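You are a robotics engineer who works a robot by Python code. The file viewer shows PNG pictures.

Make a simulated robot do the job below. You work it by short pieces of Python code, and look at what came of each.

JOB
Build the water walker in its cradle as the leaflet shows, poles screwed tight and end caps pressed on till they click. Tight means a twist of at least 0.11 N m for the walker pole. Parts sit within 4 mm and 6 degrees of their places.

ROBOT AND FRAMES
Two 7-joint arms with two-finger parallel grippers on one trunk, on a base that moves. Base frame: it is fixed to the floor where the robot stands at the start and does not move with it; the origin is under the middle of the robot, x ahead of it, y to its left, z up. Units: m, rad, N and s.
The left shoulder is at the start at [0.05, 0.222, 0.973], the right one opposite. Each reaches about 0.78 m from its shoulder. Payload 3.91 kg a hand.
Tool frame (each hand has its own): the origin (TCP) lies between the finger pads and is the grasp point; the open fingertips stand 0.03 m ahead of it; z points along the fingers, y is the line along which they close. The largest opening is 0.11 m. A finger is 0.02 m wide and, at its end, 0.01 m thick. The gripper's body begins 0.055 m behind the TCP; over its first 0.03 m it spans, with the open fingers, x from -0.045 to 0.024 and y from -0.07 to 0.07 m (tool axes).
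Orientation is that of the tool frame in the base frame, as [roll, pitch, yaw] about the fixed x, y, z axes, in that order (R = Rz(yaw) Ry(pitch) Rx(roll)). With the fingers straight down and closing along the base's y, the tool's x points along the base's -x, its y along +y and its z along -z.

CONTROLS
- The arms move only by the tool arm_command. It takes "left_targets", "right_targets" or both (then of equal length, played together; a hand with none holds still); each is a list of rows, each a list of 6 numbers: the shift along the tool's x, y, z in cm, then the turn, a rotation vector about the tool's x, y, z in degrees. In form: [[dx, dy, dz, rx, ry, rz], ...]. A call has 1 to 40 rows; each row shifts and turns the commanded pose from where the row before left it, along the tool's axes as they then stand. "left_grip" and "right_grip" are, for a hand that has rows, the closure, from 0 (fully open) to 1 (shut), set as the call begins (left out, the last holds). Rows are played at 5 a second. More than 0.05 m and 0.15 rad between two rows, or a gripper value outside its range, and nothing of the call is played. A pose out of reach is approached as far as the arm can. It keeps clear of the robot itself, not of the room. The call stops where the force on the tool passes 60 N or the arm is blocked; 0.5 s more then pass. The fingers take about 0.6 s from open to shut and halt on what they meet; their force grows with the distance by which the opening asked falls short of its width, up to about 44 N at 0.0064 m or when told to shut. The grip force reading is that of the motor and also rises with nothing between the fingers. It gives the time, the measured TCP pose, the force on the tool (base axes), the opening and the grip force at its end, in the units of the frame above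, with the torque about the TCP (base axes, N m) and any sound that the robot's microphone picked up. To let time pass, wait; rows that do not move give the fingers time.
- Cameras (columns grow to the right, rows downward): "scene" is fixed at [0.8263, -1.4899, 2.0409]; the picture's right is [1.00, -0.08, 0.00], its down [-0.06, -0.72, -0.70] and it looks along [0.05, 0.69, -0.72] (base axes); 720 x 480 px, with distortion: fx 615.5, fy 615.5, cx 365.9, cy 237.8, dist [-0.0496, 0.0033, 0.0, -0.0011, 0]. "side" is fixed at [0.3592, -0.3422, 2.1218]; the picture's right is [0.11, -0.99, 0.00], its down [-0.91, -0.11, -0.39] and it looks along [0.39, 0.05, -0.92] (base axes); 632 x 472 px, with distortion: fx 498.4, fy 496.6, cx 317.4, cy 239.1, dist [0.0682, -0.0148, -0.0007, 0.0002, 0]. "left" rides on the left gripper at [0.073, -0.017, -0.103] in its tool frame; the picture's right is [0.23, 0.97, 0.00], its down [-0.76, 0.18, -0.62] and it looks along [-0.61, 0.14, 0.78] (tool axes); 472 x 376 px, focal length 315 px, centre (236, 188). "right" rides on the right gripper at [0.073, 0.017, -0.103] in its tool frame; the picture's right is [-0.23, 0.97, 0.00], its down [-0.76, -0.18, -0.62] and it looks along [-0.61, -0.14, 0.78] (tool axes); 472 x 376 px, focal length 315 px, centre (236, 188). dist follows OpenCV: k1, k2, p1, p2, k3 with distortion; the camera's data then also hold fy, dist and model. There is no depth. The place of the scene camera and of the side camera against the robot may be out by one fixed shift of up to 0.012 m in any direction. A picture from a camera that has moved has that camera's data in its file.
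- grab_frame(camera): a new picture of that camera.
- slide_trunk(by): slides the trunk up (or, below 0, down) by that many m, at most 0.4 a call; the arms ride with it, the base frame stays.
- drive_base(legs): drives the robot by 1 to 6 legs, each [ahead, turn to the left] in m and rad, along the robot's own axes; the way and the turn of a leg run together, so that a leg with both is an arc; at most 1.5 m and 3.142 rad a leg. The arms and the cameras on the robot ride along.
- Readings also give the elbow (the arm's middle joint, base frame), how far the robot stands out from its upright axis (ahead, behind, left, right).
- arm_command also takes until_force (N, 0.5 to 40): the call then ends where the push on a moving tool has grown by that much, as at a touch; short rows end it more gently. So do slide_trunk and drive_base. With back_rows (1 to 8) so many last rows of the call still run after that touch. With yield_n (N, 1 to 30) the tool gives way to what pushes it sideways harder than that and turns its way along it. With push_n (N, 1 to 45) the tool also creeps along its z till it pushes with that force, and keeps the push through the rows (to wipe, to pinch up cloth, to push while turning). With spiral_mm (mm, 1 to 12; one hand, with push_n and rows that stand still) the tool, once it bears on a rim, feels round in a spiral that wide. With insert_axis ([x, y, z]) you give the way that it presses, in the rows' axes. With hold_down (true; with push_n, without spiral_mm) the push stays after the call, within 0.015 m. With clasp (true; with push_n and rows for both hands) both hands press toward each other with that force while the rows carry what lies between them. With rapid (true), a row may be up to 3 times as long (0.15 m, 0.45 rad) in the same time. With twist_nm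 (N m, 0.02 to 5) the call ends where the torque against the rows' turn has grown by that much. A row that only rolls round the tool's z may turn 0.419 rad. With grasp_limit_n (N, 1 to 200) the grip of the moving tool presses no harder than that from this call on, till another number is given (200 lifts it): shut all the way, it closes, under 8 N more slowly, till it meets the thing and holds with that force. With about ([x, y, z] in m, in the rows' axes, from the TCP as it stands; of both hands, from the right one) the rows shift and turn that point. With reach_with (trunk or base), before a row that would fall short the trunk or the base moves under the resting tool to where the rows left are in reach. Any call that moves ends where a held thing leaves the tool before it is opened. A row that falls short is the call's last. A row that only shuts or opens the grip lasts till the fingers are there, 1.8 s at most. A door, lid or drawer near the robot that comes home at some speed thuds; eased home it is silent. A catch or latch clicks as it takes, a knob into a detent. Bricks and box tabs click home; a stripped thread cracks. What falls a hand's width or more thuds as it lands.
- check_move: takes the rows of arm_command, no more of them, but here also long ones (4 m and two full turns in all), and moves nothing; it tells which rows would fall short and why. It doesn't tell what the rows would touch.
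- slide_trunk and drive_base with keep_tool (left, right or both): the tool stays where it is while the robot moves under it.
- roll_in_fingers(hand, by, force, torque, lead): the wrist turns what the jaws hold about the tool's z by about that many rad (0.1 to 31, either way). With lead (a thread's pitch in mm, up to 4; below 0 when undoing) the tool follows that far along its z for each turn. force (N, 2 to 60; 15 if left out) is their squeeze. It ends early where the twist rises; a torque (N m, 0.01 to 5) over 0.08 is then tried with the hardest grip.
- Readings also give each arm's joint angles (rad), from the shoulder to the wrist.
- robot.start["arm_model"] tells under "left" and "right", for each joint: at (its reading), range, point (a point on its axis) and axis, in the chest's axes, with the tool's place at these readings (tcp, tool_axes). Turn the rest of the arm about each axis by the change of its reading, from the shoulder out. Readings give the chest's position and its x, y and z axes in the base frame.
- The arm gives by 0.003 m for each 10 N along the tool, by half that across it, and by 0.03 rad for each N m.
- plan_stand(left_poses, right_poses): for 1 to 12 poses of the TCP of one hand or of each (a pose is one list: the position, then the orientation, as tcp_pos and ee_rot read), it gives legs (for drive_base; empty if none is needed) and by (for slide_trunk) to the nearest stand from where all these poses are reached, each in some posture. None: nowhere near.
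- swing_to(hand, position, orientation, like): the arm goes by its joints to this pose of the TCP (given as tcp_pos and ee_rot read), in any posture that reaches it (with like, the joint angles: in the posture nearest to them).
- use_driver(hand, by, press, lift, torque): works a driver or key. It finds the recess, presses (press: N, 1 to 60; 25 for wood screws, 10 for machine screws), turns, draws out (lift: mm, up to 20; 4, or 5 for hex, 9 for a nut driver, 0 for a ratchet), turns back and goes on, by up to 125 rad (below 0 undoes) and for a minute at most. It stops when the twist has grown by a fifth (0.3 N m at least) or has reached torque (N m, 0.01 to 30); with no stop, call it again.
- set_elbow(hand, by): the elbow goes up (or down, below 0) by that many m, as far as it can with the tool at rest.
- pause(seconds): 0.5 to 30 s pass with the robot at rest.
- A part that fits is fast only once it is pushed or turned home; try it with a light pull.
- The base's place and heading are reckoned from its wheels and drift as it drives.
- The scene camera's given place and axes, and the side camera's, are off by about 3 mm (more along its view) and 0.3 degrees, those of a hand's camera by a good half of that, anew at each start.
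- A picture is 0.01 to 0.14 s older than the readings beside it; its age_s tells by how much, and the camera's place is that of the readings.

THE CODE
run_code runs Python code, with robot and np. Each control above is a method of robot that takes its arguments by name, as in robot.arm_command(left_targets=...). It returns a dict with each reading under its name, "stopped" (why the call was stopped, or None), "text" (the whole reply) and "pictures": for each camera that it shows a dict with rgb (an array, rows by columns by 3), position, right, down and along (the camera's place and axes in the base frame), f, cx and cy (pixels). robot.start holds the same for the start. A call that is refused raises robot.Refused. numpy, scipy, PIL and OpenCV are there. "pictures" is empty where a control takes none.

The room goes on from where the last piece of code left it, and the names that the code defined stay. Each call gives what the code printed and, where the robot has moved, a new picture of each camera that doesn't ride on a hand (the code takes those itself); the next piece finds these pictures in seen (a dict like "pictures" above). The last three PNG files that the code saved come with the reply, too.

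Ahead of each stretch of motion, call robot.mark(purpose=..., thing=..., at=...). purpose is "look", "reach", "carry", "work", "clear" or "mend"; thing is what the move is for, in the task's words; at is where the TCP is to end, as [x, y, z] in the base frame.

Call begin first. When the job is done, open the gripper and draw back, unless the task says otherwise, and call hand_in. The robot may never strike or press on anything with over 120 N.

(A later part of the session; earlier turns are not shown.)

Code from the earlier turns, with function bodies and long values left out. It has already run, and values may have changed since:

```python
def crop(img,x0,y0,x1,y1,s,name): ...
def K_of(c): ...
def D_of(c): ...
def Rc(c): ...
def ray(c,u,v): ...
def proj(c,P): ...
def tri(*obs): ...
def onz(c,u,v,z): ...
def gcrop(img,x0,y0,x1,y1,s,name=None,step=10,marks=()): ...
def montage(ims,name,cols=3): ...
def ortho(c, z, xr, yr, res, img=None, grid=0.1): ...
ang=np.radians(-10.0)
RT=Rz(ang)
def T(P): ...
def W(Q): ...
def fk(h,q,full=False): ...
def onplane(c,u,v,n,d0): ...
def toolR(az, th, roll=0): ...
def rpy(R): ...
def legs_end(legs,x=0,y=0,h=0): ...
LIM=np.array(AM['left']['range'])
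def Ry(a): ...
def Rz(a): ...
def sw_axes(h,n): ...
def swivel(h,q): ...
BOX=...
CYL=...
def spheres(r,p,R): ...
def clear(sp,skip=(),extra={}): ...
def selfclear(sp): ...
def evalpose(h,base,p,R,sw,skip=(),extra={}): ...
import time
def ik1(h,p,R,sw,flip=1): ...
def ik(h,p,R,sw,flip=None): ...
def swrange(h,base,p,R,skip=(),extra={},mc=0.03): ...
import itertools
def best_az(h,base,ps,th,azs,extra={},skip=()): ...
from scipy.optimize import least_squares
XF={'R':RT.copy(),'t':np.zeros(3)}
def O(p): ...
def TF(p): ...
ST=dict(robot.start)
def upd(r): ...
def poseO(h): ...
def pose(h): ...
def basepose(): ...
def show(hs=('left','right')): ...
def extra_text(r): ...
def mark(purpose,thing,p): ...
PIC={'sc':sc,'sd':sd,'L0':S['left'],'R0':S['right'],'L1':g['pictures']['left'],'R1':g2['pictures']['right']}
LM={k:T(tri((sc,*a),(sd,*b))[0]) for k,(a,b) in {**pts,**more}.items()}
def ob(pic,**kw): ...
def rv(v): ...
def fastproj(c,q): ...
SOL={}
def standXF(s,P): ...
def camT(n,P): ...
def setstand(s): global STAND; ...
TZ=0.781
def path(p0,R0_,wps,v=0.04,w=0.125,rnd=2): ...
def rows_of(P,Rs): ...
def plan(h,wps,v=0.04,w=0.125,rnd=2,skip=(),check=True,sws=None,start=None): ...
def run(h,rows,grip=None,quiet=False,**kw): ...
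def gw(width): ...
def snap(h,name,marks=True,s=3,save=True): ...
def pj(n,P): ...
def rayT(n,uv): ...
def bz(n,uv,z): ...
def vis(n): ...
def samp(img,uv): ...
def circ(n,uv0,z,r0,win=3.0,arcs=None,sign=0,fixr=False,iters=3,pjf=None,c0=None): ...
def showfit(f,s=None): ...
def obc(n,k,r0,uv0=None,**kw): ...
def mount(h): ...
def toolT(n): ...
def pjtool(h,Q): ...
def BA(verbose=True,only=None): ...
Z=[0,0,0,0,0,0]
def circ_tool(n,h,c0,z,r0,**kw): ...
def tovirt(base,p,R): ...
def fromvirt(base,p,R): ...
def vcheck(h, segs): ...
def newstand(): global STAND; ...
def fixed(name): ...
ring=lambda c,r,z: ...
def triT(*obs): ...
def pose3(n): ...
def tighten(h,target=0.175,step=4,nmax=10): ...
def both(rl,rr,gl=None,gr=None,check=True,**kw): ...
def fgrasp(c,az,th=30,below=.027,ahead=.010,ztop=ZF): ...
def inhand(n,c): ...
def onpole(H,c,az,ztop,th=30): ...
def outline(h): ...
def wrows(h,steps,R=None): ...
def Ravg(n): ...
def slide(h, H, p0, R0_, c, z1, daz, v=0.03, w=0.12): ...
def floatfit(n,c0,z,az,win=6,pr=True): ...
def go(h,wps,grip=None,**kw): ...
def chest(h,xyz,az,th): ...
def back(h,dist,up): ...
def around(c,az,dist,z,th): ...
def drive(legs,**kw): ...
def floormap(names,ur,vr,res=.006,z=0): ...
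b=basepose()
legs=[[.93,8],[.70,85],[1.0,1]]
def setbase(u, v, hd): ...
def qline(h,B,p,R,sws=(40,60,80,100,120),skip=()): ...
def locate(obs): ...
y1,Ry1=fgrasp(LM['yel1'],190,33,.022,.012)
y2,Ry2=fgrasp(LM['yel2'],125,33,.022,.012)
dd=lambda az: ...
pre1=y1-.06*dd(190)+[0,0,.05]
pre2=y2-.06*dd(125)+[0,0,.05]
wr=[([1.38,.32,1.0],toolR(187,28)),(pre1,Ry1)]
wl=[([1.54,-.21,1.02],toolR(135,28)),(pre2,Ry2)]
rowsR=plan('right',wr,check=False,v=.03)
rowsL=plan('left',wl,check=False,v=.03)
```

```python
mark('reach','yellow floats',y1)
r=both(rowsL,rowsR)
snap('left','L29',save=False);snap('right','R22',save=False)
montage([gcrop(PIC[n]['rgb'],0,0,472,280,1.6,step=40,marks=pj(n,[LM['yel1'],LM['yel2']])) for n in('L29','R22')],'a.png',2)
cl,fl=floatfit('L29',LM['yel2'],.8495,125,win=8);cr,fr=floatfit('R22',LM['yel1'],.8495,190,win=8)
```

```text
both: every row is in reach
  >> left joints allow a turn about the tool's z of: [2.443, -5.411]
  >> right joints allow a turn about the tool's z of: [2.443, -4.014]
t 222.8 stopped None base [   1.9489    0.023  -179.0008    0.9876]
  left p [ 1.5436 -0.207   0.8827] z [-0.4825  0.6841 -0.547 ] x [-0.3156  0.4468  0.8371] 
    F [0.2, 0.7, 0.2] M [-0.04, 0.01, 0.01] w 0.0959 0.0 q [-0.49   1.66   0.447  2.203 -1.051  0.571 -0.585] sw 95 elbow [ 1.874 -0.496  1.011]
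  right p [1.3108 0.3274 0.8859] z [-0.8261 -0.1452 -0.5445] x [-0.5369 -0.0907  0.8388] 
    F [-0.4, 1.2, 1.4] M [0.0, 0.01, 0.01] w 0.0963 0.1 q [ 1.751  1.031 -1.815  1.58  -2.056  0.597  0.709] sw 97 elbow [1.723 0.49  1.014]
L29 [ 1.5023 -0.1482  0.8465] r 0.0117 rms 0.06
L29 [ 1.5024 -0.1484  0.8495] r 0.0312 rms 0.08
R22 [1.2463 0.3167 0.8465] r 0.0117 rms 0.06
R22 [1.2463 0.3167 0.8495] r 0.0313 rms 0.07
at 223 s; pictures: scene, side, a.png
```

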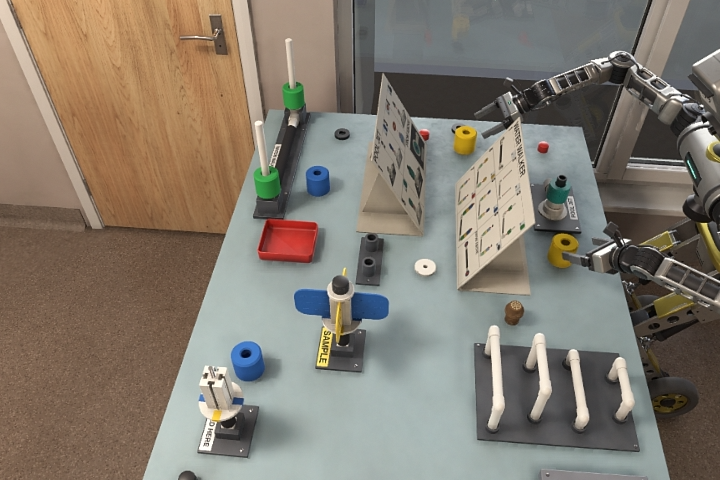

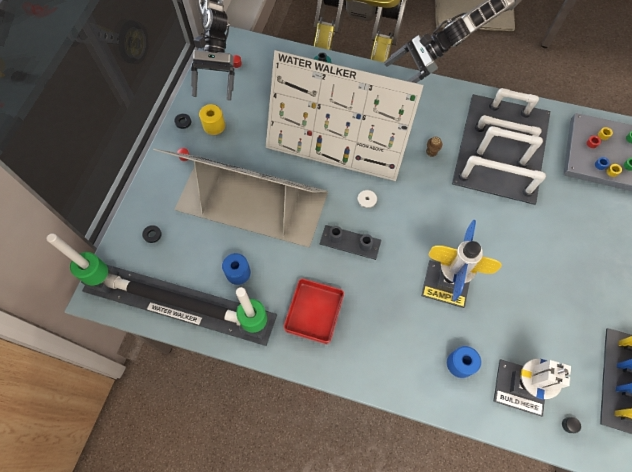

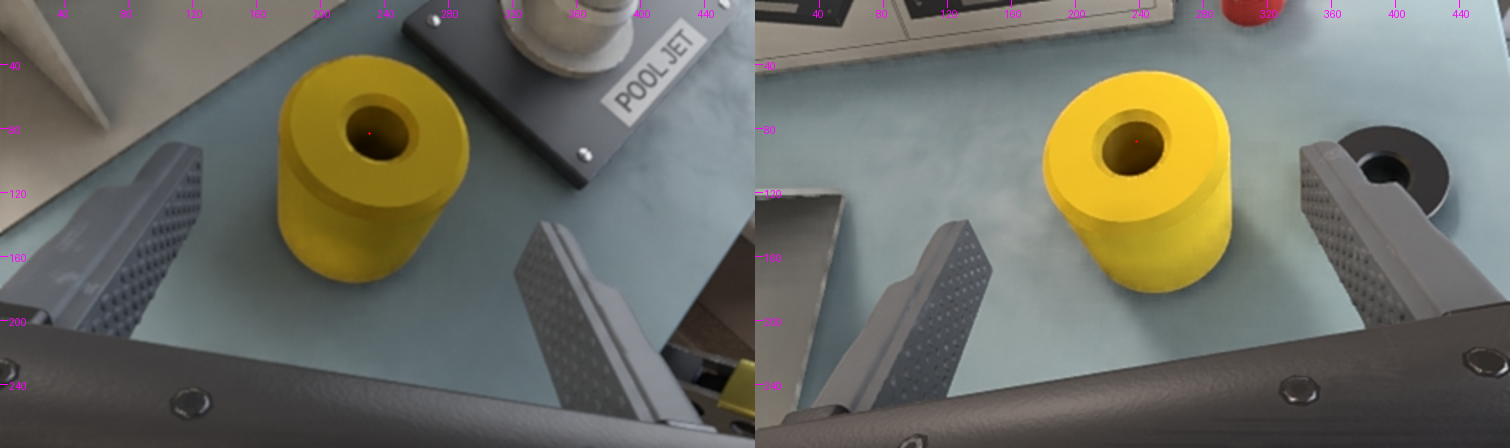

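```python
def st_(n): return pose3(n).mean(0),Ravg(n)
y1,Ry1=fgrasp(cr,190,33,.023,.012);y2,Ry2=fgrasp(cl,125,33,.023,.012)
r=both(plan('left',[(y2,Ry2)],start=st_('L29'),v=.02,check=False),plan('right',[(y1,Ry1)],start=st_('R22'),v=.02,check=False))
snap('left','L30',save=False);snap('right','R23',save=False)
cl2,fl=floatfit('L30',cl,.8495,125,win=8);cr2,fr=floatfit('R23',cr,.8495,190,win=8)
assert np.linalg.norm(cl2-cl)<.004 and np.linalg.norm(cr2-cr)<.004 and max(f['rms'] for f in fl+fr)<.25
r=upd(robot.arm_command(left_targets=[Z],right_targets=[Z],left_grip=1,right_grip=1,grasp_limit_n=16));show()
snap('left','L31',save=False);snap('right','R24',save=False)
cl2,fl=floatfit('L31',cl,.8495,125,win=8);cr2,fr=floatfit('R24',cr,.8495,190,win=8)
HL=inhand('L31',cl2);HR=inhand('R24',cr2);print(HL,HR)
CYL.pop('yel1');CYL.pop('yel2')
montage([gcrop(PIC[n]['rgb'],0,0,472,280,1.2,step=40) for n in('L31','R24')],'a.png',2)
# stand for the second visit
for B in([.27,.0,5,1.08],[.25,.03,10,1.08]):
    print(B)
    for az in(10,35): 
        for z in(1.173,.99): print('L',az,z,qline('left',B,*onpole(HL,LM['PL'],az,z,33),sws=(40,70,100)))
    for az in(45,70): 
        for z in(1.173,.99): print('R',az,z,qline('right',B,*onpole(HR,LM['PR'],az,z,33),sws=(40,70,100)))
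```

```text
both: every row is in reach
  >> left joints allow a turn about the tool's z of: [2.443, -5.76]
  >> right joints allow a turn about the tool's z of: [2.618, -4.363]
t 224.4 stopped None base [   1.949     0.023  -179.0008    0.9871]
  left p [ 1.5055 -0.1577  0.8344] z [-0.4783  0.6877 -0.5462] x [-0.3115  0.4486  0.8377] 
    F [0.2, 0.6, 0.2] M [0.01, 0.0, 0.0] w 0.0959 0.0 q [-0.922  2.     0.62   2.115 -0.864  0.199 -0.728] sw 113 elbow [ 1.788 -0.466  1.053]
  right p [1.2568 0.3202 0.8324] z [-0.826  -0.1424 -0.5453] x [-0.5362 -0.0994  0.8382] 
    F [-0.4, 0.0, 0.7] M [0.0, 0.02, 0.01] w 0.0963 0.0 q [ 1.646  0.834 -1.878  1.281 -2.016  0.429  0.668] sw 103 elbow [1.678 0.452 0.996]
L30 [ 1.5026 -0.1498  0.8465] r 0.0116 rms 0.06
L30 [ 1.5027 -0.1499  0.8495] r 0.0308 rms 0.05
R23 [1.2484 0.3152 0.8465] r 0.0117 rms 0.07
R23 [1.2485 0.3153 0.8495] r 0.0310 rms 0.10
t 226.9 stopped None base [   1.9489    0.023  -179.0008    0.9871]
  left p [ 1.5054 -0.1577  0.8342] z [-0.4783  0.6877 -0.5462] x [-0.3115  0.4486  0.8377] 
    F [0.6, -0.1, -0.5] M [-0.02, 0.0, 0.04] w 0.0686 12.7 q [-0.923  2.     0.621  2.115 -0.864  0.197 -0.728] sw 113 elbow [ 1.788 -0.466  1.053]
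  right p [1.2565 0.3199 0.8321] z [-0.826  -0.1424 -0.5453] x [-0.5362 -0.0994  0.8382] 
    F [-0.7, 0.7, -0.3] M [0.0, 0.0, -0.01] w 0.0684 12.8 q [ 1.646  0.834 -1.876  1.279 -2.016  0.429  0.668] sw 103 elbow [1.675 0.449 0.996]
L31 [ 1.5026 -0.1508  0.8465] r 0.0134 rms 0.45
L31 [ 1.5008 -0.149   0.8495] r 0.0328 rms 0.28
R24 [1.2478 0.3173 0.8465] r 0.0117 rms 0.07
R24 [1.2479 0.3174 0.8495] r 0.0311 rms 0.08
(array([ 0.0185,  0.0015, -0.003 ]), array([ 0.8371,  0.0008, -0.5471])) (array([ 0.0207,  0.0003, -0.0017]), array([ 0.8385,  0.0049, -0.5448]))
[0.27, 0.0, 5, 1.08]
L 10 1.173 D 0.31 grip 0.092 PL
     40 [ 0.94  1.12  0.01  2.16 -2.04  1.81  0.57] arm -0.028 handle
     70 [ 2.47  1.52 -1.77  2.16 -1.8   1.37  0.72] arm -0.013 handle
     100 [ 0.46  2.05 -0.02  2.16 -1.59  0.91  0.79] arm 0.054 wall
L 10 0.99 D 0.25 grip 0.027 PL
     40 [ 0.01  0.79  0.42  2.38 -2.43  1.47  0.38] arm 0.070 handle
     70 [-0.41  1.22  0.57  2.38 -2.35  1.13  0.75] arm -0.031 handle
     100 [ 0.79  1.79 -0.88  2.38 -2.43  0.78  1.19] arm 0.007 handle
L 35 1.173 D 0.30 grip 0.092 PL
     40 [ 1.16  0.87 -0.24  2.19 -2.54  2.22  0.76] arm 0.036 handle
     70 [ 1.72  1.26 -1.    2.19 -2.14  1.88  1.13] arm -0.008 handle
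     100 [-0.09  1.99  0.61  2.19 -1.89  1.45  1.33] arm 0.046 wall
L 35 0.99 D 0.24 grip 0.027 PL
     40 [ 0.26  0.74  0.04  2.42 -2.93  1.82  0.76] arm 0.087 handle
     70 [ 0.35  1.22 -0.24  2.42 -2.69  1.65  1.23] arm -0.033 handle
     100 [-0.62  1.76  0.55  2.42 -2.54  1.4   1.66] arm 0.006 handle
R 45 1.173 D 0.28 grip 0.092 PR
     40 [ 1.3   0.39 -0.43  2.28 -2.    1.89  0.67] arm 0.156 PR
     70 [ 1.63  0.77 -0.86  2.28 -1.77  1.44  0.82] arm 0.183 PR
     100 [ 2.31  0.93 -1.61  2.28 -1.59  0.96  0.88] arm 0.183 PR
R 45 0.99 D 0.22 grip 0.030 PR
     40 [ 0.57  0.54 -0.53  2.52 -2.46  1.53  0.44] arm 0.045 table
     70 [ 1.02  0.89 -1.02  2.52 -2.41  1.19  0.83] arm 0.110 PR
     100 [ 1.84  0.96 -1.88  2.52 -2.5   0.87  1.28] arm 0.110 PR
R 70 1.173 D 0.32 grip 0.092 PR
     40 [ 1.25  0.56 -0.42  2.11 -1.59  1.59  0.23] arm 0.176 PR
     70 [ 1.64  0.92 -0.95  2.11 -1.33  1.13  0.18] arm 0.183 PR
     100 [ 2.41  0.99 -1.87  2.11 -0.92  0.71 -0.07] arm 0.183 PR
R 70 0.99 D 0.27 grip 0.030 PR
     40 [ 0.55  0.61 -0.37  2.32 -1.91  1.36 -0.08] arm 0.057 table
     70 [ 0.95  1.   -0.89  2.32 -1.78  0.89  0.06] arm 0.110 PR
     100 [ 1.89  1.08 -1.95  2.32 -1.69  0.41  0.19] arm 0.110 PR
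[0.25, 0.03, 10, 1.08]
L 10 1.173 D 0.33 grip 0.092 PL
     40 [ 1.16  0.87 -0.26  2.1  -2.2   1.86  0.59] arm -0.035 handle
     70 [ 1.7   1.24 -1.03  2.1  -1.93  1.46  0.81] arm -0.015 handle
     100 [-0.18  2.    0.65  2.1  -1.72  1.01  0.93] arm 0.014 wall
L 10 0.99 D 0.27 grip 0.027 PL
     40 [ 0.31  0.75  0.02  2.32 -2.57  1.5   0.47] arm 0.051 handle
     70 [ 0.44  1.22 -0.32  2.32 -2.46  1.21  0.87] arm -0.060 handle
     100 [-0.75  1.78  0.67  2.32 -2.48  0.9   1.31] arm -0.012 wall
L 35 1.173 D 0.33 grip 0.092 PL
     40 [ 1.25  0.62 -0.4   2.1  -2.72  2.23  0.74] arm 0.038 handle
     70 [ 1.65  0.97 -0.97  2.1  -2.26  1.94  1.16] arm -0.013 handle
     100 [ 2.48  1.03 -1.96  2.1  -1.96  1.55  1.39] arm 0.022 wall
L 35 0.99 D 0.27 grip 0.027 PL
     40 [ 0.52  0.64 -0.3   2.31 -3.04  1.86  0.81] arm 0.071 handle
     70 [ 0.9   1.04 -0.82  2.31 -2.73  1.73  1.29] arm -0.052 handle
     100 [ 1.94  1.13 -1.99  2.31 -2.51  1.48  1.71] arm 0.001 wall
R 45 1.173 D 0.28 grip 0.092 PR
     40 [ 1.26  0.64 -0.34  2.3  -1.87  1.82  0.63] arm 0.162 PR
     70 [ 1.66  1.03 -0.88  2.3  -1.66  1.35  0.73] arm 0.183 PR
     100 [ 2.65  1.1  -2.    2.3  -1.45  0.86  0.72] arm 0.183 PR
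R 45 0.99 D 0.21 grip 0.030 PR
     40 [ 0.4   0.66 -0.25  2.54 -2.33  1.48  0.35] arm 0.062 table
     70 [ 0.75  1.1  -0.71  2.54 -2.3   1.11  0.7 ] arm 0.110 PR
     100 [ 2.03  1.21 -2.08  2.54 -2.44  0.75  1.16] arm 0.110 PR
R 70 1.173 D 0.32 grip 0.092 PR
     40 [ 1.19  0.77 -0.32  2.11 -1.48  1.56  0.16] arm 0.176 table
     70 [ 1.66  1.14 -0.99  2.11 -1.2   1.11  0.05] arm 0.183 PR
     100 [-0.4   2.03  0.89  2.11 -0.75  0.73 -0.27] arm 0.183 PR
R 70 0.99 D 0.27 grip 0.030 PR
     40 [ 0.39  0.71 -0.11  2.32 -1.8   1.38 -0.18] arm 0.071 table
     70 [ 0.65  1.16 -0.56  2.32 -1.63  0.9  -0.1 ] arm 0.110 PR
     100 [ 2.12  1.28 -2.2   2.32 -1.4   0.41 -0.15] arm 0.110 PR
at 227 s; pictures: scene, side, a.png
```

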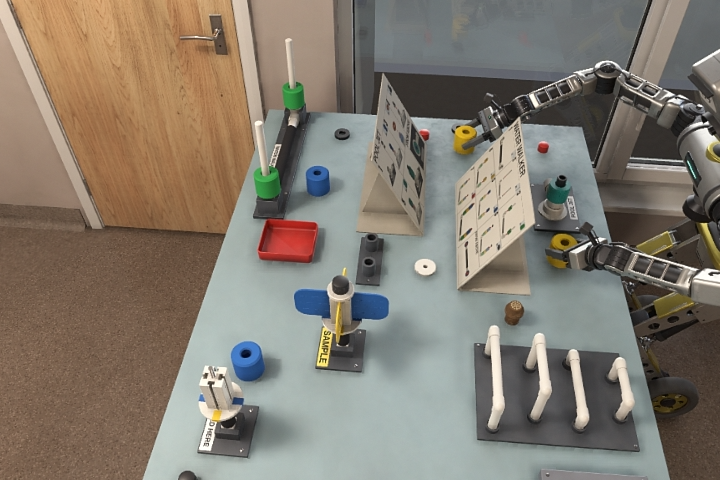

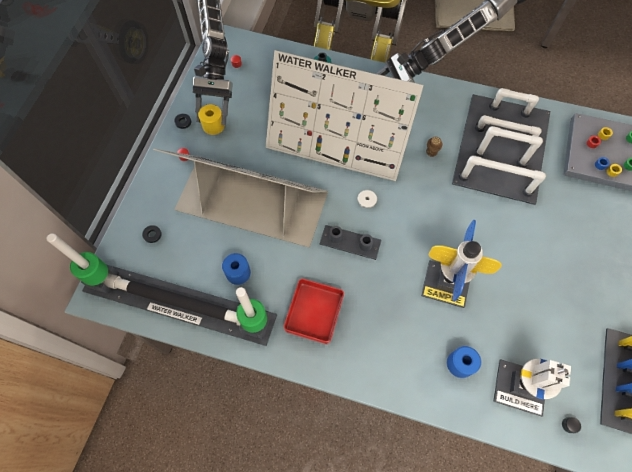

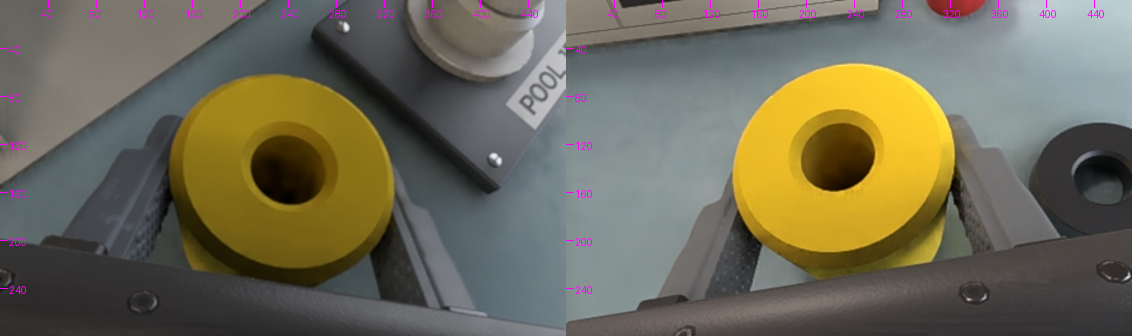

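```python
cl2,fl=floatfit('L31',bz('L31',(240,140),.8465),.8495,125,win=6);HL=inhand('L31',cl2);print(HL)
SW2=(45,60,75,90,105,120)
def okstr(h,B,poses,extra={},skip=(),mc=.035):
    Rb=Rz(np.radians(B[2]));o=np.array([B[0],B[1],B[3]]);s=''
    for sw in SW2:
        ch='.'
        for p,R in poses:
            r=ik(h,Rb.T@(p-o),Rb.T@R,sw,1)
            if r is None or r['D']>.57: return '-'*len(SW2)
            if r['mg']<.1: ch=str(1+np.argmin(np.minimum(r['q']-LIM[:,0],LIM[:,1]-r['q'])));break
            e=evalpose(h,B,p,R,sw,skip,extra)
            if e['grip'][0]<.015: return 'g'*len(SW2)
            if e['arm'][0]<mc: ch='c';break
            if e['self']<0: ch='s';break
        s+=ch
    return s
FULL={'FL':(*LM['PL'][:2],.035,1.062),'FR':(*LM['PR'][:2],.035,1.062)};HALF={k:(*v[:3],.992) for k,v in FULL.items()}
def wgrasp(c,az,th,zt=TZ+.002):
    R=toolR(az,th);t=np.radians(th);corner=np.array([-.01,0,.03]) 
    p=np.array([c[0],c[1],zt])-R@corner-Rz(np.radians(az))[:,0]*(.01 if th==90 else .003)
    return p,R
tasks2={'L':('left',[(az,[onpole(HL,LM['PL'],az,z,33) for z in(1.173,.99)]) for az in(0,20,40)],{},()),
'R':('right',[(az,[onpole(HR,LM['PR'],az,z,33) for z in(1.173,.99)]) for az in(50,70,90)],{},()),
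'b1':('left',[(az,[fgrasp(LM['blue1'],az,35,.022,.012)]) for az in(-50,-30,-12)],HALF,('blue1',)),
'b2':('right',[(az,[fgrasp(LM['blue2'],az,35,.022,.012)]) for az in(-20,0,15)],HALF,('blue2',)),
'w1':('left',[((az,th),[wgrasp(LM['wash1'],az,th)]) for az,th in((45,60),(75,60),(100,60))],FULL,())}
res=[];t0=time.time()
for B in itertools.product((.22,.28,.34),(-.22,-.16,-.10),(5,15,25),(1.05,1.17)):
    out={}
    for k,(h,opts,ex,sk) in tasks2.items():
        out[k]=max(((s.count('.'),s,az) for az,ps in opts for s in [okstr(h,B,ps,ex,sk)]),key=lambda t:t[0])
    res.append((min(v[0] for v in out.values()),sum(v[0] for v in out.values()),B,out))
res.sort(key=lambda t:(-t[0],-t[1]))
for r_ in res[:7]+sorted(res,key=lambda t:-t[1])[:3]: print(r_[2],{k:v[1:] for k,v in r_[3].items()})
print(time.time()-t0)
```

```text
L31 [ 1.5006 -0.151   0.8465] r 0.0116 rms 0.06
L31 [ 1.5007 -0.1511  0.8495] r 0.0308 rms 0.08
(array([ 0.0183,  0.    , -0.0033]), array([ 0.8371,  0.0008, -0.5471]))
(0.22, -0.16, 5, 1.05) {'L': ('......', 0), 'R': ('......', 50), 'b1': ('gggggg', -50), 'b2': ('......', 15), 'w1': ('......', (45, 60))}
(0.22, -0.1, 5, 1.05) {'L': ('......', 0), 'R': ('......', 50), 'b1': ('gggggg', -50), 'b2': ('......', 15), 'w1': ('......', (45, 60))}
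(0.28, -0.16, 15, 1.05) {'L': ('......', 0), 'R': ('......', 70), 'b1': ('gggggg', -50), 'b2': ('......', 15), 'w1': ('......', (45, 60))}
(0.28, -0.22, 5, 1.05) {'L': ('......', 0), 'R': ('......', 70), 'b1': ('gggggg', -50), 'b2': ('.....5', 15), 'w1': ('......', (45, 60))}
(0.28, -0.22, 5, 1.17) {'L': ('......', 0), 'R': ('......', 90), 'b1': ('gggggg', -50), 'b2': ('....5.', 15), 'w1': ('......', (45, 60))}
(0.28, -0.22, 15, 1.05) {'L': ('......', 0), 'R': ('......', 70), 'b1': ('gggggg', -50), 'b2': ('.....5', 15), 'w1': ('......', (45, 60))}
(0.28, -0.16, 5, 1.05) {'L': ('......', 0), 'R': ('......', 70), 'b1': ('gggggg', -50), 'b2': ('.....5', 0), 'w1': ('......', (45, 60))}
(0.22, -0.16, 5, 1.05) {'L': ('......', 0), 'R': ('......', 50), 'b1': ('gggggg', -50), 'b2': ('......', 15), 'w1': ('......', (45, 60))}
(0.22, -0.1, 5, 1.05) {'L': ('......', 0), 'R': ('......', 50), 'b1': ('gggggg', -50), 'b2': ('......', 15), 'w1': ('......', (45, 60))}
(0.28, -0.16, 15, 1.05) {'L': ('......', 0), 'R': ('......', 70), 'b1': ('gggggg', -50), 'b2': ('......', 15), 'w1': ('......', (45, 60))}
3.504941463470459
at 227 s; pictures: none, as the robot has not moved
```

```python
print('bar',triT(('sc',(274,181)),('sd',(226,316))))
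BOX['cradle']=([.645,-.07,TZ],[.688,.455,.833]);BOX['crL']=([.632,.375,TZ],[.70,.45,.851]);BOX['crR']=([.632,-.065,TZ],[.70,.008,.851])
for B in[(.22,-.16,5,1.05),(.25,-.16,5,1.08),(.26,-.18,8,1.08),(.28,-.16,15,1.05),(.24,-.13,5,1.1),(.25,-.16,5,.99)]:
    print(B,{k:[(az,okstr(h,B,ps,ex,sk)) for az,ps in opts] for k,(h,opts,ex,sk) in tasks2.items()})
B=(.25,-.16,5,1.08)
for sw in(45,75,105,130):
    e=evalpose('left',B,*wgrasp(LM['wash1'],45,60),sw,(),FULL);e2=evalpose('left',B,*fgrasp(LM['blue1'],-15,35,.022,.012),sw,('blue1',),HALF);print(sw,e['D'],e['arm'],e['grip'],e['Ew'],e2['arm'],e2['grip'])
```

```text
bar [0.6627 0.0495 0.8174]
(0.22, -0.16, 5, 1.05) {'L': [(0, '......'), (20, '......'), (40, '......')], 'R': [(50, '......'), (70, '......'), (90, '......')], 'b1': [(-50, '......'), (-30, 'gggggg'), (-12, 'gggggg')], 'b2': [(-20, '555555'), (0, '.....5'), (15, '......')], 'w1': [((45, 60), '......'), ((75, 60), '------'), ((100, 60), '------')]}
(0.25, -0.16, 5, 1.08) {'L': [(0, '......'), (20, '......'), (40, '......')], 'R': [(50, '......'), (70, '......'), (90, '......')], 'b1': [(-50, '......'), (-30, 'gggggg'), (-12, 'gggggg')], 'b2': [(-20, '555555'), (0, '....55'), (15, '......')], 'w1': [((45, 60), '......'), ((75, 60), '5.....'), ((100, 60), '------')]}
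(0.26, -0.18, 8, 1.08) {'L': [(0, '......'), (20, '......'), (40, '......')], 'R': [(50, '.....s'), (70, '......'), (90, '......')], 'b1': [(-50, '......'), (-30, 'gggggg'), (-12, 'gggggg')], 'b2': [(-20, '555555'), (0, '....55'), (15, '.....5')], 'w1': [((45, 60), '......'), ((75, 60), '------'), ((100, 60), '------')]}
(0.28, -0.16, 15, 1.05) {'L': [(0, '......'), (20, '......'), (40, '......')], 'R': [(50, '6sssss'), (70, '......'), (90, '......')], 'b1': [(-50, '......'), (-30, 'gggggg'), (-12, 'gggggg')], 'b2': [(-20, '..5555'), (0, '.....5'), (15, '......')], 'w1': [((45, 60), '......'), ((75, 60), '------'), ((100, 60), '------')]}
(0.24, -0.13, 5, 1.1) {'L': [(0, '......'), (20, '......'), (40, '5.....')], 'R': [(50, '......'), (70, '......'), (90, '......')], 'b1': [(-50, '......'), (-30, 'gggggg'), (-12, '555555')], 'b2': [(-20, '555555'), (0, '....55'), (15, '......')], 'w1': [((45, 60), '......'), ((75, 60), '------'), ((100, 60), '------')]}
(0.25, -0.16, 5, 0.99) {'L': [(0, '......'), (20, '......'), (40, '......')], 'R': [(50, 'c....s'), (70, 'c.....'), (90, '......')], 'b1': [(-50, 'c.....'), (-30, 'gggggg'), (-12, 'gggggg')], 'b2': [(-20, '......'), (0, '......'), (15, '......')], 'w1': [((45, 60), '......'), ((75, 60), '5.....'), ((100, 60), '------')]}
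45 0.533506393313084 (np.float64(0.062038159568286025), 'FL') (np.float64(0.05009796788060123), 'crL') [0.4752 0.2456 0.9433] (np.float64(0.061930287001869255), 'cradle') (np.float64(0.00956072988487885), 'cradle')
75 0.533506393313084 (np.float64(0.05097805697753406), 'FL') (np.float64(0.05009796788060123), 'crL') [0.472  0.2788 0.9972] (np.float64(0.06278756991452987), 'FR') (np.float64(0.00956072988487885), 'cradle')
105 0.533506393313084 (np.float64(0.04938980776425285), 'FL') (np.float64(0.05009796788060123), 'crL') [0.483  0.2836 1.0593] (np.float64(0.06278756991452987), 'FR') (np.float64(0.00956072988487885), 'cradle')
130 0.533506393313084 (np.float64(0.05590513971069001), 'FL') (np.float64(0.05009796788060123), 'crL') [0.501  0.2648 1.1055] (np.float64(0.06278756991452987), 'FR') (np.float64(0.00956072988487885), 'cradle')
at 227 s; pictures: none, as the robot has not moved
```

```python
pl,Rl=st_('L31');pr,Rr=st_('R24')
mark('carry','yellow floats',[.665,.411,1.15])
rowsL=plan('left',[(pl+[.005,-.008,.06],Rl),([1.53,-.21,1.10],toolR(145,33))],start=(pl,Rl),v=.022,sws=[80,113])
rowsR=plan('right',[(pr+[.01,0,.07],Rr),([1.40,.29,1.10],toolR(186,33)),chest('right',[.46,-.2,.2],10,33)],start=(pr,Rr),v=.035,sws=[80,103])
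r=both(rowsL,rowsR)
def swingsim(h,p,R,sw):
    b=basepose();Rb=Rz(np.radians(b[2]));o=np.array([b[0],b[1],b[3]]);q1=ik(h,Rb.T@(p-o),Rb.T@R,sw,1)['q'];q0=np.array(ST[h+'_joint angles'])
    for k in np.linspace(0,1,7):
        pp,RR,P,A=fk(h,q0+(q1-q0)*k,True);print((Rb@pp+o).round(3),(Rb@RR[:,2]).round(2),'elbow',(Rb@P[3]+o).round(2))
    return q1
tl=chest('left',[.46,.22,.2],0,33);ql=swingsim('left',*tl,70);print(ql)
```

```text
sw 80 arm 0.074 hurd @0 | grip 0.046 table @0 | self 0.140 mg 0.34 @7 Dmax 0.340 qend [-0.63  1.86  1.32  2.04 -1.23  1.05  0.24] unreach []
  sw 113 arm 0.087 hurd @0 | grip 0.046 table @0 | self 0.120 mg 0.23 @0 Dmax 0.340 qend [ 0.15  2.22  0.29  2.04 -0.67  0.64 -0.14] unreach []
  n 15 check: every row is in reach
  sw 80 arm 0.096 table @0 | grip 0.044 table @0 | self 0.094 mg 0.49 @15 Dmax 0.494 qend [ 2.25  0.88 -1.32  1.8  -1.66  1.51  0.8 ] unreach []
  sw 103 arm 0.106 table @0 | grip 0.044 table @0 | self 0.094 mg 0.28 @15 Dmax 0.494 qend [-0.41  2.28  1.19  1.8  -1.42  1.19  0.79] unreach []
  n 15 check: every row is in reach
both: every row is in reach
  >> left joints allow a turn about the tool's z of: [3.142, -3.665]
  >> right joints allow a turn about the tool's z of: [2.094, -3.665]
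t 230.3 stopped None base [   1.9489    0.023  -179.0008    0.9872]
  left p [ 1.5314 -0.2109  1.1015] z [-0.6907  0.4825 -0.5386] x [-0.4387  0.3124  0.8425] 
    F [-0.6, 0.0, -0.7] M [0.02, 0.01, -0.01] w 0.0686 12.9 q [ 0.103  2.11   0.403  2.046 -0.84   0.719 -0.021] sw 105 elbow [ 1.905 -0.449  1.147]
  right p [1.4861 0.2168 1.1884] z [-0.8233 -0.1601 -0.5445] x [-0.5346 -0.1036  0.8388] 
    F [0.1, -0.7, -0.6] M [0.02, 0.05, -0.05] w 0.0684 12.8 q [ 2.438  0.899 -1.555  1.805 -1.573  1.396  0.801] sw 88 elbow [1.759 0.465 1.138]
[ 1.532 -0.213  1.101] [-0.69  0.48 -0.54] elbow [ 1.91 -0.45  1.15]
[ 1.543 -0.296  1.109] [-0.77  0.4  -0.49] elbow [ 1.93 -0.48  1.08]
[ 1.541 -0.337  1.096] [-0.79  0.38 -0.47] elbow [ 1.91 -0.5   1.02]
[ 1.523 -0.335  1.085] [-0.77  0.39 -0.5 ] elbow [ 1.86 -0.5   0.99]
[ 1.499 -0.3    1.095] [-0.75  0.35 -0.55] elbow [ 1.8  -0.48  0.99]
[ 1.485 -0.252  1.13 ] [-0.77  0.23 -0.6 ] elbow [ 1.74 -0.45  1.03]
[ 1.493 -0.205  1.187] [-0.84 -0.01 -0.54] elbow [ 1.72 -0.41  1.1 ]
[ 2.0511  0.8065 -1.0433  1.8083 -1.8827  1.78    0.8753]
at 230 s; pictures: scene, side
```

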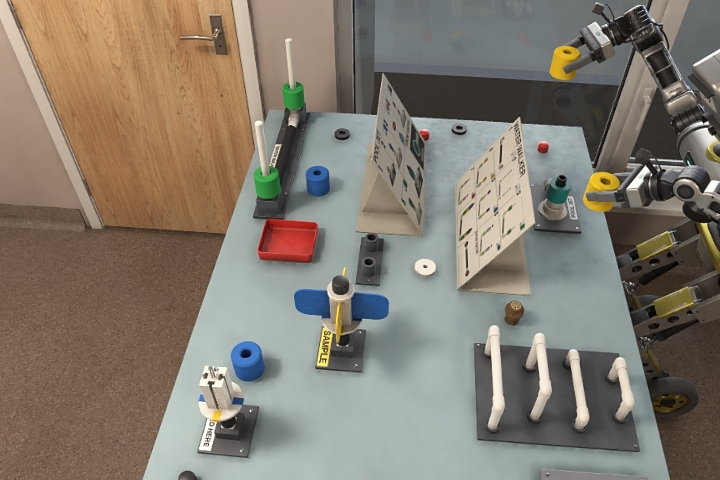

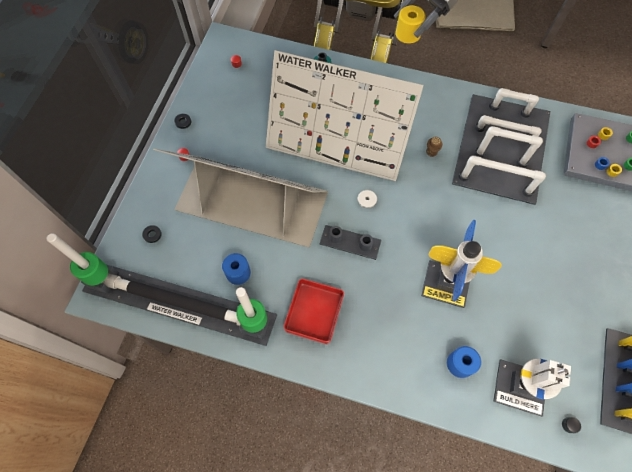

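```python
def swing(h,p,R,q):
    r=upd(robot.swing_to(hand=h,position=[float(x) for x in O(p)],orientation=[float(x) for x in rpy(XF['R']@R)],like=[float(x) for x in q]));extra_text(r);show([h]);return r
r=swing('left',*tl,ql);assert not r['stopped']
b=basepose();legs=[[-.16,88],[1.3,0],[.86,-89],[.85,0],[.86,-90],[.7,0]]
print(legs_end([[a,np.radians(t)] for a,t in legs],b[0],b[1],np.radians(b[2])))
r=drive(legs[:2]);
b=basepose();legs=legs[2:];legs[0][1]=-180-b[2]
print(legs,legs_end([[a,np.radians(t)] for a,t in legs],b[0],b[1],np.radians(b[2])))
assert not r['stopped']
r=drive(legs)
snap('left','L32',save=False);snap('right','R25',save=False)
montage([gcrop(PIC[n]['rgb'],0,0,472,280,1.6,step=40,marks=list(vis(n).values())) for n in('L32','R25')],'a.png',2);print(vis('L32'),vis('R25'))
```

```text
Traceback (most recent call last):
  File "code78", line 4, in <module>
    r=swing('left',*tl,ql);assert not r['stopped']
  File "code78", line 3, in swing
    r=upd(robot.swing_to(hand=h,position=[float(x) for x in O(p)],orientation=[float(x) for x in rpy(XF['R']@R)],like=[float(x) for x in q]));extra_text(r);show([h]);return r
          ~~~~~~~~~~~~~~^^^^^^^^^^^^^^^^^^^^^^^^^^^^^^^^^^^^^^^^^^^^^^^^^^^^^^^^^^^^^^^^^^^^^^^^^^^^^^^^^^^^^^^^^^^^^^^^^^^^^^^^^^^^^^^^^^^^
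Refused: it found no way there; nothing moved
at 230 s; pictures: scene, side
```

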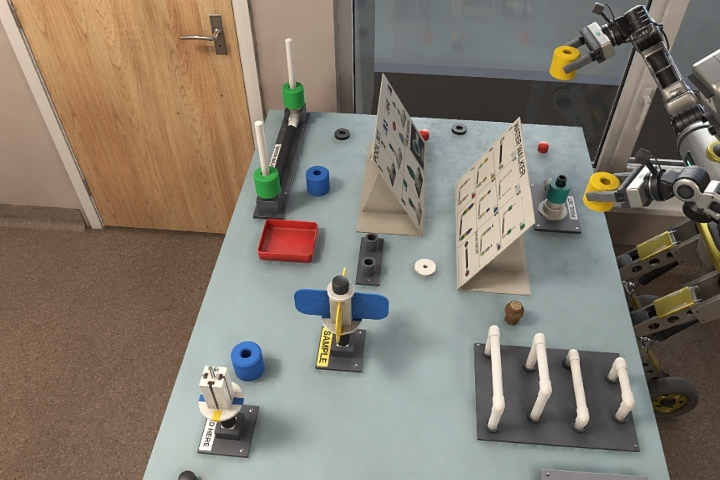

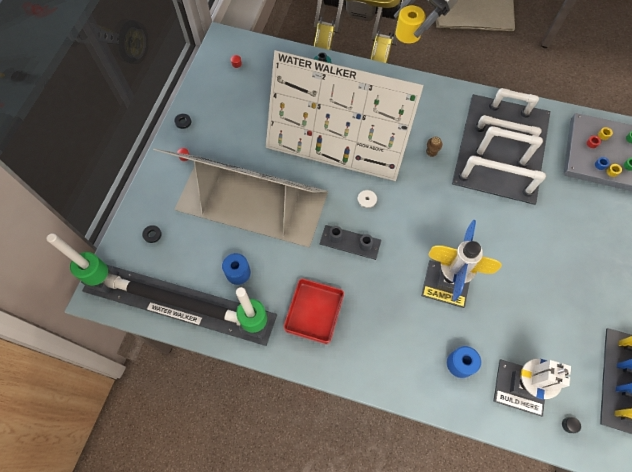

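```python
done=False
for xyz,az,sw in (([.43,.28,.2],0,70),([.43,.3,.2],-10,60),([.42,.33,.2],-15,55)):
    tl=chest('left',xyz,az,33);ql=swingsim('left',*tl,sw);print(ql)
    try: r=swing('left',*tl,ql);done=True;break
    except robot.Refused as e: print('refused',e)
```

```text
[ 1.532 -0.213  1.101] [-0.69  0.48 -0.54] elbow [ 1.91 -0.45  1.15]
[ 1.548 -0.295  1.113] [-0.78  0.4  -0.49] elbow [ 1.94 -0.48  1.09]
[ 1.554 -0.337  1.106] [-0.8   0.37 -0.46] elbow [ 1.93 -0.49  1.04]
[ 1.543 -0.341  1.098] [-0.79  0.38 -0.48] elbow [ 1.9 -0.5  1. ]
[ 1.527 -0.318  1.107] [-0.78  0.35 -0.53] elbow [ 1.85 -0.49  1.  ]
[ 1.517 -0.287  1.137] [-0.79  0.23 -0.57] elbow [ 1.8  -0.48  1.04]
[ 1.524 -0.265  1.187] [-0.84 -0.01 -0.54] elbow [ 1.79 -0.45  1.1 ]
[ 2.2836  1.052  -1.2835  1.8716 -1.6913  1.6504  0.7948]
refused it found no way there; nothing moved
[ 1.532 -0.213  1.101] [-0.69  0.48 -0.54] elbow [ 1.91 -0.45  1.15]
[ 1.547 -0.293  1.119] [-0.78  0.4  -0.48] elbow [ 1.94 -0.48  1.1 ]
[ 1.555 -0.339  1.118] [-0.82  0.37 -0.44] elbow [ 1.94 -0.49  1.04]
[ 1.548 -0.351  1.113] [-0.81  0.38 -0.44] elbow [ 1.91 -0.5   1.01]
[ 1.534 -0.336  1.12 ] [-0.8   0.38 -0.47] elbow [ 1.86 -0.5   1.  ]
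[ 1.522 -0.309  1.144] [-0.8   0.3  -0.52] elbow [ 1.82 -0.48  1.02]
[ 1.524 -0.285  1.187] [-0.83  0.13 -0.54] elbow [ 1.8  -0.46  1.08]
[ 2.1861  1.1365 -1.1684  1.8197 -1.5887  1.5794  0.5558]
refused it found no way there; nothing moved
[ 1.532 -0.213  1.101] [-0.69  0.48 -0.54] elbow [ 1.91 -0.45  1.15]
[ 1.547 -0.294  1.124] [-0.79  0.4  -0.47] elbow [ 1.94 -0.47  1.1 ]
[ 1.558 -0.344  1.126] [-0.82  0.37 -0.43] elbow [ 1.94 -0.49  1.05]
[ 1.556 -0.362  1.122] [-0.82  0.38 -0.42] elbow [ 1.92 -0.5   1.01]
[ 1.544 -0.354  1.128] [-0.81  0.39 -0.45] elbow [ 1.88 -0.5   1.  ]
[ 1.533 -0.333  1.149] [-0.8   0.34 -0.5 ] elbow [ 1.84 -0.49  1.02]
[ 1.535 -0.314  1.187] [-0.81  0.2  -0.54] elbow [ 1.82 -0.48  1.06]
[ 2.2223  1.2301 -1.2022  1.7729 -1.4751  1.5403  0.3788]
refused it found no way there; nothing moved
at 230 s; pictures: scene, side
```

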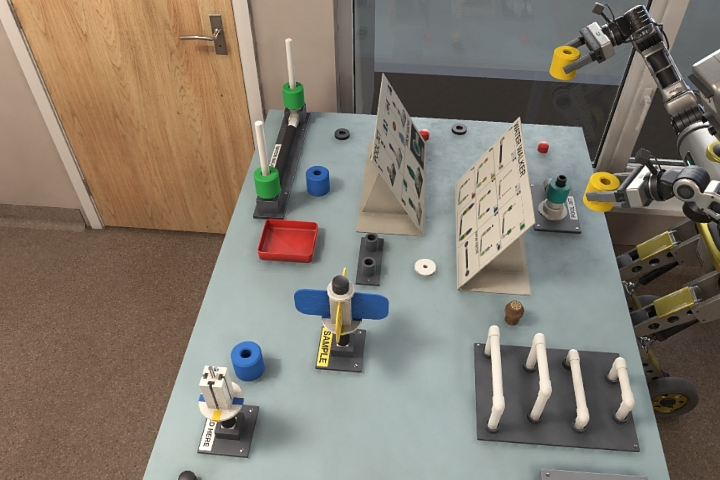

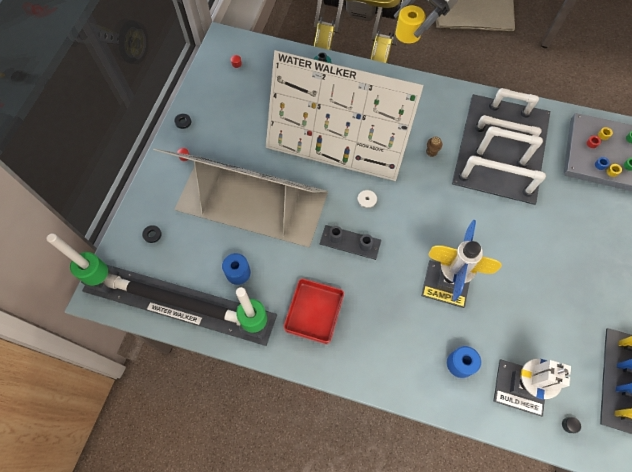

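```python
r=drive([[-.16,88],[1.3,0]]);assert not r['stopped']
tl=chest('left',[.46,.22,.2],0,33);ql=swingsim('left',*tl,70)
try: r=swing('left',*tl,ql)
except robot.Refused as e: print('refused',e)
snap('left','L32',save=False);snap('right','R25',save=False)
montage([gcrop(PIC[n]['rgb'],0,0,472,280,1.6,step=40,marks=list(vis(n).values())) for n in('L32','R25')],'a.png',2)
```

```text
t 240.3 None [  2.02   -1.145 -91.11    0.987] [0.496, 0.293, 0.548, 0.505]
[ 2.241 -1.57   1.101] [-0.5  -0.67 -0.54] elbow [ 2.49 -1.21  1.15]
[ 2.325 -1.562  1.109] [-0.43 -0.76 -0.49] elbow [ 2.52 -1.18  1.08]
[ 2.366 -1.565  1.096] [-0.41 -0.78 -0.48] elbow [ 2.54 -1.2   1.02]
[ 2.363 -1.584  1.085] [-0.41 -0.76 -0.5 ] elbow [ 2.54 -1.25  0.99]
[ 2.327 -1.607  1.094] [-0.38 -0.74 -0.56] elbow [ 2.52 -1.31  0.99]
[ 2.278 -1.619  1.129] [-0.25 -0.76 -0.6 ] elbow [ 2.48 -1.37  1.03]
[ 2.231 -1.609  1.187] [-0.02 -0.84 -0.54] elbow [ 2.44 -1.39  1.1 ]
refused it found no way there; nothing moved
at 240 s; pictures: scene, side, a.png
```

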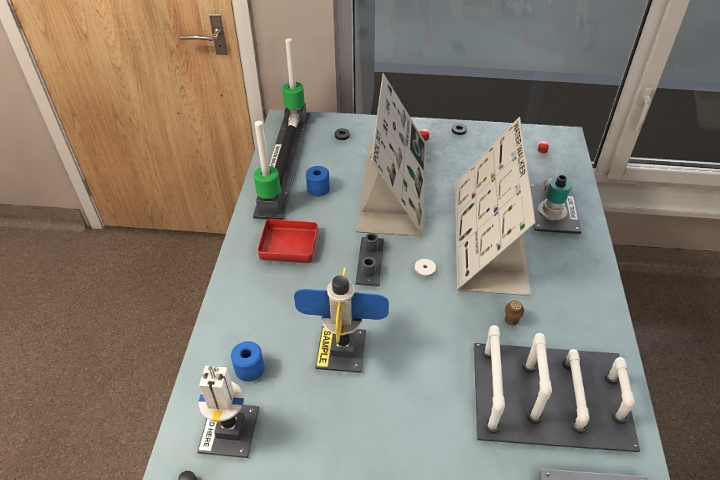

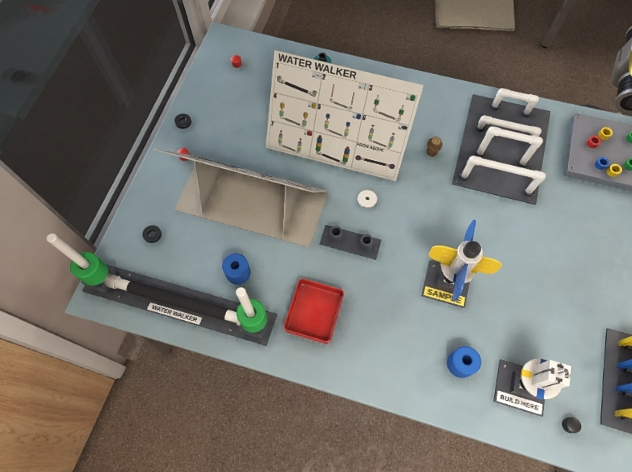

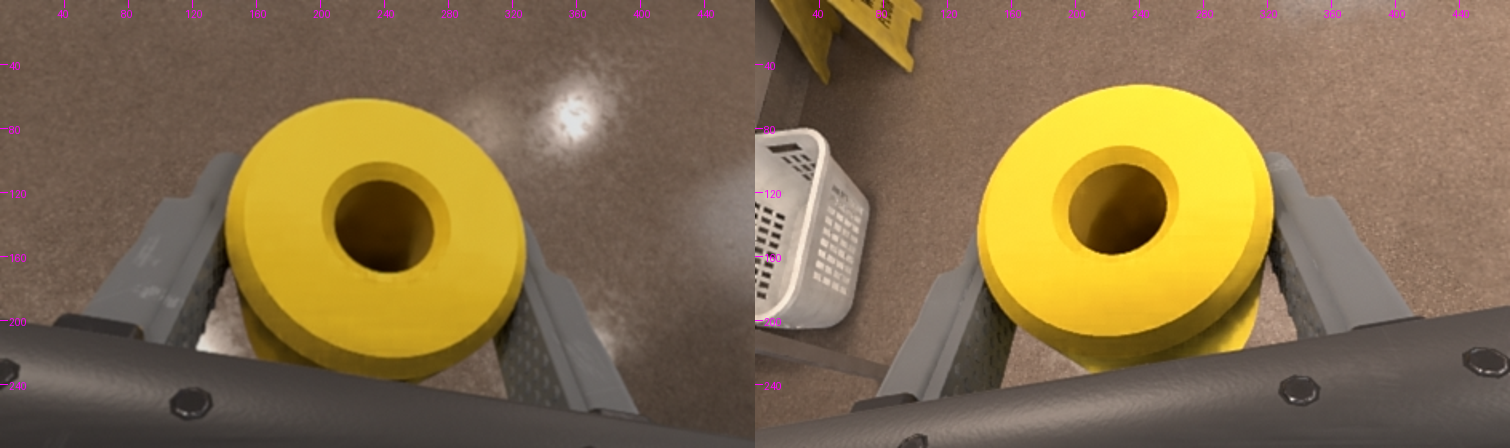

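```python
for B in([.25,-.16,6,1.04],[.25,-.16,6,.987]):
  for az in(10,35):
    seq=[(B,*onpole(HL,LM['PL'],az,1.173,33)),(B,*onpole(HL,LM['PL'],az,.99,33)),(B,*around(LM['PL'],az,.08,.99,33)),(B,[.68,.19,.95],toolR(-45,35)),(B,*fgrasp(LM['blue1'],-48,35,.022,.012))]
    print(B,az,vcheck('left',seq))
    print('    w1',vcheck('left',[(B,[.72,.2,1.0],toolR(30,50)),(B,*wgrasp(LM['wash1'],45,60))]))
b=basepose();Rb=Rz(np.radians(b[2]));o=np.array([b[0],b[1],b[3]])
for xyz,az in(([.42,.24,.115],-36),([.42,.32,.2],-20),([.42,.40,.2],-10),([.42,.46,.2],0),([.40,.46,.2],5),([.36,.3,.2],0),([.33,.25,.2],0)):
    p,R=chest('left',xyz,az,33);qs=[ik('left',Rb.T@(p-o),Rb.T@R,sw,1) for sw in range(0,121,4)]
    k=int(np.argmax([x['E'][1] for x in qs]));print(xyz,az,'closest to lateral: sw',k*4,(qs[k]['E']-qs[k]['S']).round(3),qs[k]['q'].round(2))
```

```text
[0.25, -0.16, 6, 1.04] 10 every row is in reach
    w1 left hand would fall short: row 2 (row 2: joint 1, 2 at its end (1 is at the shoulder); short by 0.011 m and 0.017 rad; another posture of the arm reaches the last pose)
[0.25, -0.16, 6, 1.04] 35 every row is in reach
    w1 left hand would fall short: row 2 (row 2: joint 1, 2 at its end (1 is at the shoulder); short by 0.011 m and 0.017 rad; another posture of the arm reaches the last pose)
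[0.25, -0.16, 6, 0.987] 10 every row is in reach
    w1 every row is in reach
[0.25, -0.16, 6, 0.987] 35 every row is in reach
    w1 every row is in reach
[0.42, 0.24, 0.115] -36 closest to lateral: sw 72 [0.074 0.283 0.058] [ 2.21  1.32 -1.46  2.03 -1.27  1.16  0.22]
[0.42, 0.32, 0.2] -20 closest to lateral: sw 64 [0.063 0.276 0.095] [-0.57  1.9   1.5   1.76 -1.31  1.39  0.29]
[0.42, 0.4, 0.2] -10 closest to lateral: sw 56 [0.052 0.283 0.077] [-0.58  1.82  1.53  1.66 -1.44  1.49  0.24]
[0.42, 0.46, 0.2] 0 closest to lateral: sw 52 [0.048 0.286 0.07 ] [-0.61  1.79  1.57  1.59 -1.58  1.54  0.24]
[0.4, 0.46, 0.2] 5 closest to lateral: sw 48 [0.047 0.288 0.062] [ 2.45  1.37 -1.42  1.67 -1.66  1.63  0.34]
[0.36, 0.3, 0.2] 0 closest to lateral: sw 64 [0.062 0.271 0.108] [ 2.61  1.21 -1.49  2.01 -1.5   1.68  0.81]
[0.33, 0.25, 0.2] 0 closest to lateral: sw 76 [0.064 0.257 0.137] [-0.44  2.04  1.65  2.09 -1.42  1.71  1.  ]
at 240 s; pictures: scene, side
```

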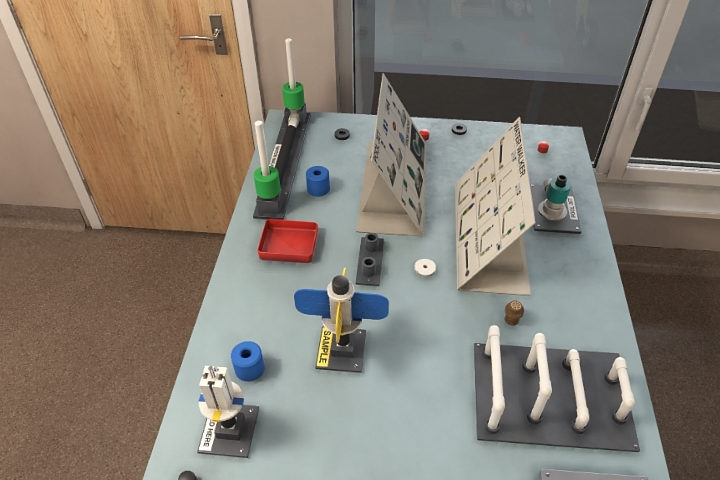

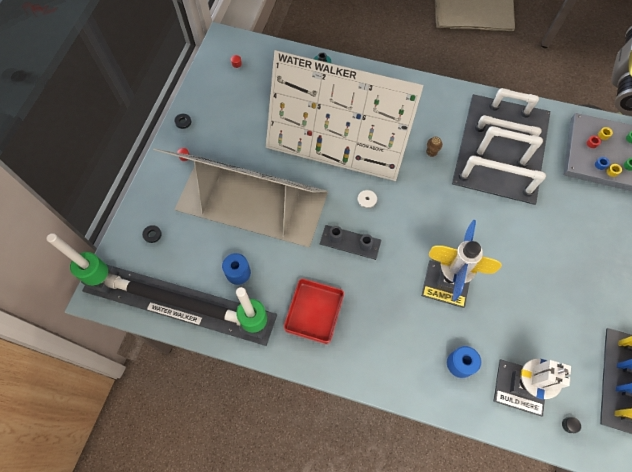

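```python
print(bz('sd',(628,62),1.138),TF(ST['right_elbow']))
r=go('left',[chest('left',[.43,.27,.2],-12,33)],v=.02,w=.08,sws=[105])
b=basepose();legs=[[.08,0],[.86,-180-b[2]],[.8,0],[.86,-90],[.72,0]]
print(legs,legs_end([[a,np.radians(t)] for a,t in legs],b[0],b[1],np.radians(b[2])))
r=drive(legs)
snap('left','L32',save=False);snap('right','R25',save=False)
montage([gcrop(PIC[n]['rgb'],0,0,472,280,1.6,step=40,marks=list(vis(n).values())) for n in('L32','R25')],'a.png',2);print(vis('L32'),vis('R25'))
```

```text
[ 1.4846 -0.7488  1.138 ] [ 1.5711 -1.3139  1.1387]
  sw 105 arm 0.566 table @0 | grip 0.660 table @0 | self 0.118 mg 0.33 @8 Dmax 0.386 qend [ 0.08  2.23  0.62  1.84 -1.1   1.    0.47] unreach []
  n 8 check: every row is in reach
  >> left joints allow a turn about the tool's z of: [3.491, -2.793]
t 242.3 stopped None base [  2.0188  -1.1431 -91.1104   0.9867]
  left p [ 2.2824 -1.5779  1.1861] z [-0.188  -0.8185 -0.5428] x [-0.125  -0.5282  0.8398] 
    F [-0.3, 0.7, -0.2] M [-0.01, 0.05, -0.02] w 0.0686 12.5 q [ 0.206  2.375  0.389  1.852 -0.916  0.853  0.363] sw 117 elbow [ 2.44  -1.176  1.207]
[[0.08, 0], [0.86, np.float64(-88.88956637487979)], [0.8, 0], [0.86, -90], [0.72, 0]] (np.float64(0.1155740152806147), np.float64(-0.4991975921529255), np.float64(-4.71238898038469))
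  >> cut short: leg 2, 4
t 259.3 None [ 0.053 -0.57  94.301  0.987] [0.496, 0.293, 0.497, 0.506]
{} {}
at 259 s; pictures: scene, side, a.png
```

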